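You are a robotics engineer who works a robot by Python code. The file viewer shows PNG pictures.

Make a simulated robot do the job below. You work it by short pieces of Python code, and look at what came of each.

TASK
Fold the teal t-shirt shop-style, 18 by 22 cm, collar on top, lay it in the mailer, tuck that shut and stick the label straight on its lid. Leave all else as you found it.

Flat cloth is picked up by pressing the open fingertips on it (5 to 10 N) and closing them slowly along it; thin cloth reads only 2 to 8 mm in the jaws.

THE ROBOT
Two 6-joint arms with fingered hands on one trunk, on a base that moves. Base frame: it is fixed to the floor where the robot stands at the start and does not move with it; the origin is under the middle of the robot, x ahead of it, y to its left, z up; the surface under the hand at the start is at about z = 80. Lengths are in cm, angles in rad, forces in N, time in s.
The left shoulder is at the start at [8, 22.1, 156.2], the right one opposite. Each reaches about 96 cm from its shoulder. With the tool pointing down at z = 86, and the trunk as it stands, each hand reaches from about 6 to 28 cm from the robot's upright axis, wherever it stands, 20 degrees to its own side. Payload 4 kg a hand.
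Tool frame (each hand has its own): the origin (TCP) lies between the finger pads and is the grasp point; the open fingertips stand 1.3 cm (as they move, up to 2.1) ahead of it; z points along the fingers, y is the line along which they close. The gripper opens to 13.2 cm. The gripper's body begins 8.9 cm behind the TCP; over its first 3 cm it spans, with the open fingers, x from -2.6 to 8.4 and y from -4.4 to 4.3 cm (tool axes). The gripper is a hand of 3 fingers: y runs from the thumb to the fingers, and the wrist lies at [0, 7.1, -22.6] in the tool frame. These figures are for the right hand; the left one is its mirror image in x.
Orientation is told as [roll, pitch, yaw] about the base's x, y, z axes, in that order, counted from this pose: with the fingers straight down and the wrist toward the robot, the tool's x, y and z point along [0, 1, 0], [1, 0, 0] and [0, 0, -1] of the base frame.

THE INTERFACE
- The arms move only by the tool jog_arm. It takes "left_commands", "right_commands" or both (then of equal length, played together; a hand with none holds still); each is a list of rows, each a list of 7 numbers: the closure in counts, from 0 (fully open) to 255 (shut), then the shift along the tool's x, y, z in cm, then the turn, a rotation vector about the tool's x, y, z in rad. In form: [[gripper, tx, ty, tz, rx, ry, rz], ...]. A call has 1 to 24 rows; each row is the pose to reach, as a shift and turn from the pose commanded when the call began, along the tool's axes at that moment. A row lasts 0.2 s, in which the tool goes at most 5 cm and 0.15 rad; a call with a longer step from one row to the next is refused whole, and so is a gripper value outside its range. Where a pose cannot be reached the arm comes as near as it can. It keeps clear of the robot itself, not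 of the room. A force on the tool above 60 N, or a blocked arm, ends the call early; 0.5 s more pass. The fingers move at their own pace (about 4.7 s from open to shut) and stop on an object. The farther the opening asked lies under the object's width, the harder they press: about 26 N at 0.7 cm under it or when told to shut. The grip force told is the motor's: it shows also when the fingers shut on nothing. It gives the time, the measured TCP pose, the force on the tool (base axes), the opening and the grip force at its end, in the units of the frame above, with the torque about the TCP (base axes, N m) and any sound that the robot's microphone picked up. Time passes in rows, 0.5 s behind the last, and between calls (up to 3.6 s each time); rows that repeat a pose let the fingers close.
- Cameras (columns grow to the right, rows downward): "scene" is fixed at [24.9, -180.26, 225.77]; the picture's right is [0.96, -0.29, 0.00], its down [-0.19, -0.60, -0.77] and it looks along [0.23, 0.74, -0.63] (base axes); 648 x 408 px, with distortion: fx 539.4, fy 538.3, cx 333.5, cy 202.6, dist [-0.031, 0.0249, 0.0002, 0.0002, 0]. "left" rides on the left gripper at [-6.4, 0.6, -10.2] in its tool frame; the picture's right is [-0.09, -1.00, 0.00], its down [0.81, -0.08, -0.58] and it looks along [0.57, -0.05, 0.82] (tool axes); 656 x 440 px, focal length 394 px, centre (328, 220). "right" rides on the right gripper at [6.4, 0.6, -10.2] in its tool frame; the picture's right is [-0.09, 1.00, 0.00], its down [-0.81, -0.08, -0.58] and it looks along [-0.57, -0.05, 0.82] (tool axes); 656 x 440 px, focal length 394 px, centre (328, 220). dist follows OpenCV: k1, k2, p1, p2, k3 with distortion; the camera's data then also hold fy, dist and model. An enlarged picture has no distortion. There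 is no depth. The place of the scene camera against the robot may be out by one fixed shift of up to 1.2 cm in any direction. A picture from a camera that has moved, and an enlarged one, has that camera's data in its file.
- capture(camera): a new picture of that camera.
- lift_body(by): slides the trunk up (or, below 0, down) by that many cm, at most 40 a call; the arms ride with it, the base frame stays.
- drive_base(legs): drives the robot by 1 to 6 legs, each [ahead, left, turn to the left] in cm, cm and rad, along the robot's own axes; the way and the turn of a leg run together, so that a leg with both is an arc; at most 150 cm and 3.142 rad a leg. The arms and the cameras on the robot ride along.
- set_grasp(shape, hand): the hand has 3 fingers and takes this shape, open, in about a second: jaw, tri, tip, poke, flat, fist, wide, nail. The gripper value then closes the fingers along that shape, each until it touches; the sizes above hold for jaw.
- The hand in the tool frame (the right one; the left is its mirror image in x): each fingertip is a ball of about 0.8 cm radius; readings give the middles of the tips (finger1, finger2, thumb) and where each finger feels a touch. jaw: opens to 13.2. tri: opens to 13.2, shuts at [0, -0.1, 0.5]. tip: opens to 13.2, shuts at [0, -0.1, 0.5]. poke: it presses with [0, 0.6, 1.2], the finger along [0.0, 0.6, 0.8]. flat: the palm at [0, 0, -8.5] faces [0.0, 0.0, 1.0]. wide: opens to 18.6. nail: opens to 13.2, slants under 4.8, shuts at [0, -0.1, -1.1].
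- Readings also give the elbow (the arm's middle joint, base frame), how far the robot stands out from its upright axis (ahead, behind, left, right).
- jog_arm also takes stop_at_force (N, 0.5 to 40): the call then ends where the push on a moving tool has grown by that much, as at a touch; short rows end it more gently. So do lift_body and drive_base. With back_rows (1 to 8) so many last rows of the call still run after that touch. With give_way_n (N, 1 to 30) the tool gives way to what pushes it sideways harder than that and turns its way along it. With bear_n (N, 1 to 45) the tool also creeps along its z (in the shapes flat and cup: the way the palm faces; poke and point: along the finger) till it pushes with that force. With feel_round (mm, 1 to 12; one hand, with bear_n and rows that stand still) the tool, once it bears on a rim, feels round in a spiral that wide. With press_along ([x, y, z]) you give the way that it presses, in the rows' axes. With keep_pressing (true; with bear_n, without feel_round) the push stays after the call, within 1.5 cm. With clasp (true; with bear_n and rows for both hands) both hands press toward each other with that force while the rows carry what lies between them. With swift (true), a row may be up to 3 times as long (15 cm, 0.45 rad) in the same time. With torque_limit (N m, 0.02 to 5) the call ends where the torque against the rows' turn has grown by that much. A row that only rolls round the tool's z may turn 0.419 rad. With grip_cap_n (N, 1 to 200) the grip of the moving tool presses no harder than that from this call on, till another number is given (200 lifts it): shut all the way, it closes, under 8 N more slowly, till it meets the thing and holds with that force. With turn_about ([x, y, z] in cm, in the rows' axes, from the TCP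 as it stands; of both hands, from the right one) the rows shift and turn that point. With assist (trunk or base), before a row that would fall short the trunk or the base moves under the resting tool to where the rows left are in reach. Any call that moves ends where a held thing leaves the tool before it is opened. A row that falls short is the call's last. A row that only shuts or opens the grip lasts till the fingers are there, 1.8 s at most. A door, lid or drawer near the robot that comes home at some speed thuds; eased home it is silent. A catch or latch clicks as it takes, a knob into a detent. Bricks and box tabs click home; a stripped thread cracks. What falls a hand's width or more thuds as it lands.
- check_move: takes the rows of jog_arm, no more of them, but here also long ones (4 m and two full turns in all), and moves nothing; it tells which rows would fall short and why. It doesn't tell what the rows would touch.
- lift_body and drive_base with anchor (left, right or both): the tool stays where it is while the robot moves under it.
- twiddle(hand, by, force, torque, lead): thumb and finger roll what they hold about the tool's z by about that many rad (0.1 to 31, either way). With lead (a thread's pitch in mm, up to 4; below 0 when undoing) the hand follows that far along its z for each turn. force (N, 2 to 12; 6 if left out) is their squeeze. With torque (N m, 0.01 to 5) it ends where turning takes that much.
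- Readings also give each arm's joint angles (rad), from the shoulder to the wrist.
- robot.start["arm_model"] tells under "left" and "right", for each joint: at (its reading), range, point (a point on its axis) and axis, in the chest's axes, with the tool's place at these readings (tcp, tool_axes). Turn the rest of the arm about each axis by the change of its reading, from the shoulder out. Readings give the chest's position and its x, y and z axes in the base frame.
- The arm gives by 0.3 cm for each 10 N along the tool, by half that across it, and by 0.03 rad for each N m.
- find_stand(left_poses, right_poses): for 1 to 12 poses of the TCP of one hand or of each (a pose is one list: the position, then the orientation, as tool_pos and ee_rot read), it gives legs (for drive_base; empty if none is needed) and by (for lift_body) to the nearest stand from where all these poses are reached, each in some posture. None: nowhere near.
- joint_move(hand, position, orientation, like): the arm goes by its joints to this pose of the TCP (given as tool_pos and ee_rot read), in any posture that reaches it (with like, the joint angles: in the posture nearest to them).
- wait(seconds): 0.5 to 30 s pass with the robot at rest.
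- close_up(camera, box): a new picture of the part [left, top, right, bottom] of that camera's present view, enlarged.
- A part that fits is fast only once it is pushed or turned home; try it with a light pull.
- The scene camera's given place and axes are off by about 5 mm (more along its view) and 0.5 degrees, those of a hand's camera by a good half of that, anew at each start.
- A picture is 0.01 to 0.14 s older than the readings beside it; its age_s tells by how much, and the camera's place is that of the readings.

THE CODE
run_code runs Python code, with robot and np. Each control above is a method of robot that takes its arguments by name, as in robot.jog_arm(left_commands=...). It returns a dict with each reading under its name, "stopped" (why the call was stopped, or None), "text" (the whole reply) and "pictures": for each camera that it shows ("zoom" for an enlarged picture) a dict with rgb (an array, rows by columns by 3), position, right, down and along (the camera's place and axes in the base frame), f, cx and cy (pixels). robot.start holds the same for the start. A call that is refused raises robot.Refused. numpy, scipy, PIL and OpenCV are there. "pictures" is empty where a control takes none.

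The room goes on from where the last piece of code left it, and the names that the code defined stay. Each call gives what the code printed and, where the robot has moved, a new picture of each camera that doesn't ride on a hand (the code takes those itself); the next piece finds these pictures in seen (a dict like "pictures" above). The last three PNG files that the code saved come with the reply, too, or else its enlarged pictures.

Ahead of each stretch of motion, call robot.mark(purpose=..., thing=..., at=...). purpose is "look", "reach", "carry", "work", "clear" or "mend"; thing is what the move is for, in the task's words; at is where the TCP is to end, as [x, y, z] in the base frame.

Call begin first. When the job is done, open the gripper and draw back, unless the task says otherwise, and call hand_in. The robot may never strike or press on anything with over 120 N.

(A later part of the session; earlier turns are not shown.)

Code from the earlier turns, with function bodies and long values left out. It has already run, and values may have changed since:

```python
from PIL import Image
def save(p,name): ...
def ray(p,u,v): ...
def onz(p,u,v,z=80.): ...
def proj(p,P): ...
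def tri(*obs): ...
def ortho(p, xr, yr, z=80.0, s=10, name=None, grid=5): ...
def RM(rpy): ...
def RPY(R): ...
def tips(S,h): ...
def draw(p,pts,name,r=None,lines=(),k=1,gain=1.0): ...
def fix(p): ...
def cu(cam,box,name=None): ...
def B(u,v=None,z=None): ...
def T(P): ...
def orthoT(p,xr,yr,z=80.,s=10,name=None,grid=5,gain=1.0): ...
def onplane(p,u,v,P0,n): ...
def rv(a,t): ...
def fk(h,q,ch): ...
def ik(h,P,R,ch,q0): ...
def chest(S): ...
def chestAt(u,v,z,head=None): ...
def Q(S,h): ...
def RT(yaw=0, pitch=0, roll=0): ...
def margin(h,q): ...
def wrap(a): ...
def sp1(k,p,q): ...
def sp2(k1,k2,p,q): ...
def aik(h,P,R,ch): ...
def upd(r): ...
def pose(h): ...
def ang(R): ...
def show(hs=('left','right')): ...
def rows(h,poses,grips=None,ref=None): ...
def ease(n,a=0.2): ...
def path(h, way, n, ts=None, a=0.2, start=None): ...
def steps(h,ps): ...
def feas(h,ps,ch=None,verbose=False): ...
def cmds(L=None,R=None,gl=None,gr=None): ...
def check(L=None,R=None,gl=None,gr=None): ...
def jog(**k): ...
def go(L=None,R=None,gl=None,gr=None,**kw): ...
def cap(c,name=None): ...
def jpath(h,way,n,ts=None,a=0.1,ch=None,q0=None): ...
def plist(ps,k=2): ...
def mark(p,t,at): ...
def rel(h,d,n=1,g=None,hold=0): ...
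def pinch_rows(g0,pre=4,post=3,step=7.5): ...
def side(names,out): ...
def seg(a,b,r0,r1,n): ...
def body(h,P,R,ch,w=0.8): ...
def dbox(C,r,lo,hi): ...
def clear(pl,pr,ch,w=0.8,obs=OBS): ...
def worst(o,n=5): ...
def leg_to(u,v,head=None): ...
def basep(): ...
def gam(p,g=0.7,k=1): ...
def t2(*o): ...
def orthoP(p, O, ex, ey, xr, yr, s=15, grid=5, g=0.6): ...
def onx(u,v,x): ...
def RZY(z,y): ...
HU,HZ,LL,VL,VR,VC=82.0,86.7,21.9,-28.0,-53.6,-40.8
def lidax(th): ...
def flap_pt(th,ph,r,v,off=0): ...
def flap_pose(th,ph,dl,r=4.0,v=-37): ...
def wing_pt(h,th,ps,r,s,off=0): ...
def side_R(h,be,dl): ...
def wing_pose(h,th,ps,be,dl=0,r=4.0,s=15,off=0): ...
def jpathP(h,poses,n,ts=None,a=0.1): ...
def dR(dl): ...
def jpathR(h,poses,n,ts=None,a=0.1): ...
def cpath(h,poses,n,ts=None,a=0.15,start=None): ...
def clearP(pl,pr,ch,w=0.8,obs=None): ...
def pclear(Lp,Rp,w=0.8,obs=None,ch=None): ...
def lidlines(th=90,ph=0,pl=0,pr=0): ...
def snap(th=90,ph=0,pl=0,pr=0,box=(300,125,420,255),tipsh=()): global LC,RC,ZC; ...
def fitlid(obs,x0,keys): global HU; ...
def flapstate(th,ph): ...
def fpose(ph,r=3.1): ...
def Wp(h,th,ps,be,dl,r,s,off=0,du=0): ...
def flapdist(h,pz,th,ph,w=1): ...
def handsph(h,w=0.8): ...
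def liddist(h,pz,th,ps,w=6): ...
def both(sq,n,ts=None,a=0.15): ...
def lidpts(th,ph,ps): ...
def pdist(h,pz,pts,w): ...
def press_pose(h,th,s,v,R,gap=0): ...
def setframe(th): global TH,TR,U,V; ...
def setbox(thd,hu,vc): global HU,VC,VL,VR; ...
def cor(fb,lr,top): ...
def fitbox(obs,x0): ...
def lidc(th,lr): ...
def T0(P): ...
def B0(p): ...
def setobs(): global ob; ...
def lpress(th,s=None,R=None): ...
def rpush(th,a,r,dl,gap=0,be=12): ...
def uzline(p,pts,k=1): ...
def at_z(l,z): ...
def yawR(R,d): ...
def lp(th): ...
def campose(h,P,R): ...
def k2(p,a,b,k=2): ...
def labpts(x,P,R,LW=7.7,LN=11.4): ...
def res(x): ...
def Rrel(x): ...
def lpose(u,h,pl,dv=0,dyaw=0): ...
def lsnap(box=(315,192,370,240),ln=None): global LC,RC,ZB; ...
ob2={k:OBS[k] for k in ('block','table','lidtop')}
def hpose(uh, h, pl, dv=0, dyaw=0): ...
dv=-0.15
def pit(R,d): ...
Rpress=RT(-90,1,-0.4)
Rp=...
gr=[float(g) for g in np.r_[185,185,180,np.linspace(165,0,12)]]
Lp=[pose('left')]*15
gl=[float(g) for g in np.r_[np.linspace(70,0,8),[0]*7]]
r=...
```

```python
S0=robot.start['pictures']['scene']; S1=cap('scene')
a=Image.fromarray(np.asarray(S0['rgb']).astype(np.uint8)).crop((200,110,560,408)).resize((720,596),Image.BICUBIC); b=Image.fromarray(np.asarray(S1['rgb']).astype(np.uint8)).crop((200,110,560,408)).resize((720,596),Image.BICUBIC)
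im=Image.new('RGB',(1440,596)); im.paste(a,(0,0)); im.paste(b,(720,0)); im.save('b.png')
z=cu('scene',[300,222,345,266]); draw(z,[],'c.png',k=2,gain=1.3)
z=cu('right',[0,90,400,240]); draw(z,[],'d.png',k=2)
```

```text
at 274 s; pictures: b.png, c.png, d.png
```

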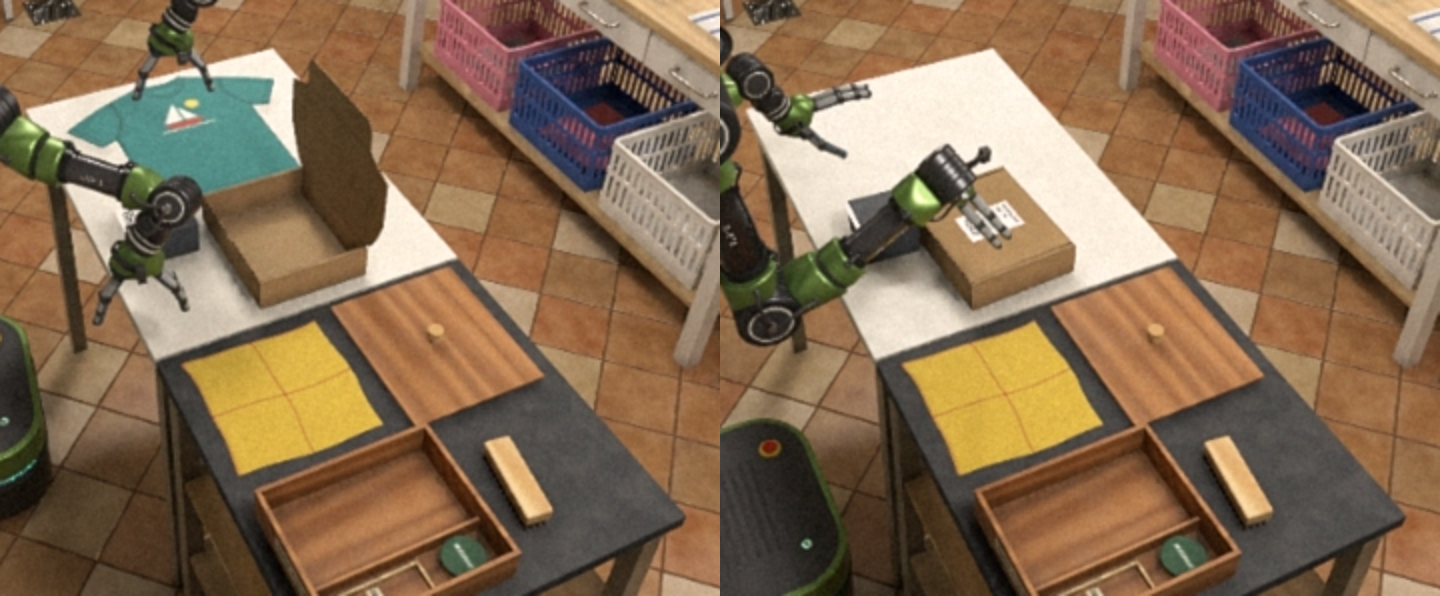

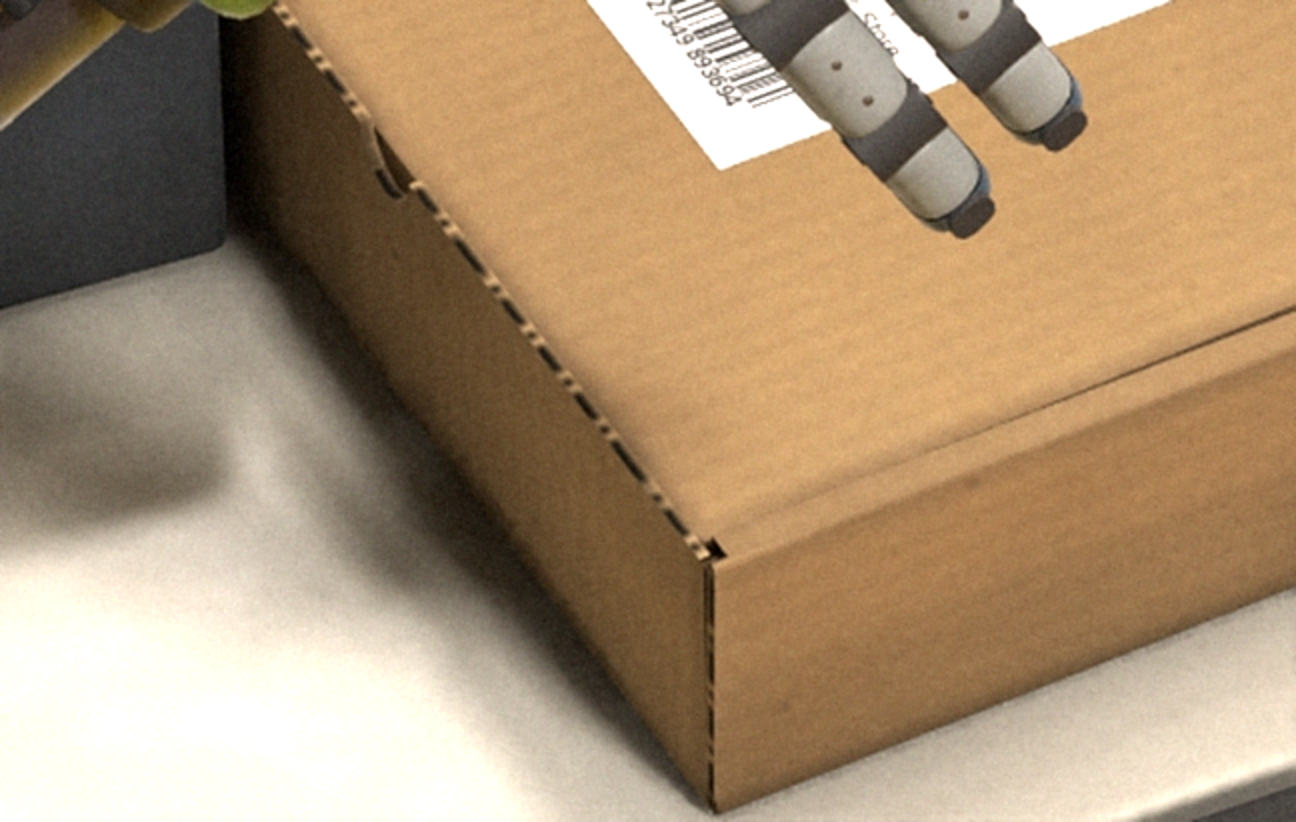

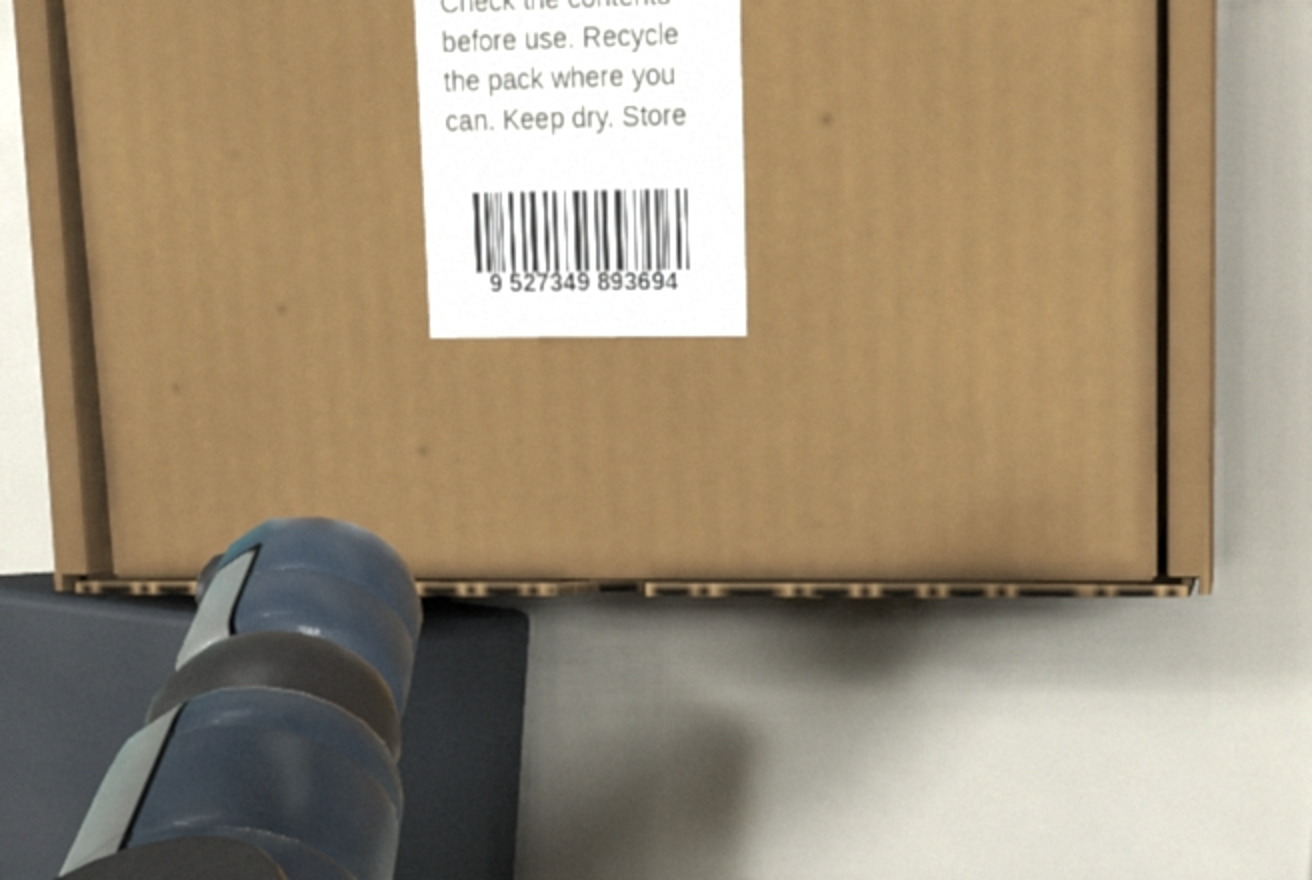

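Request:
hand_in()

```text
Handed in.
```

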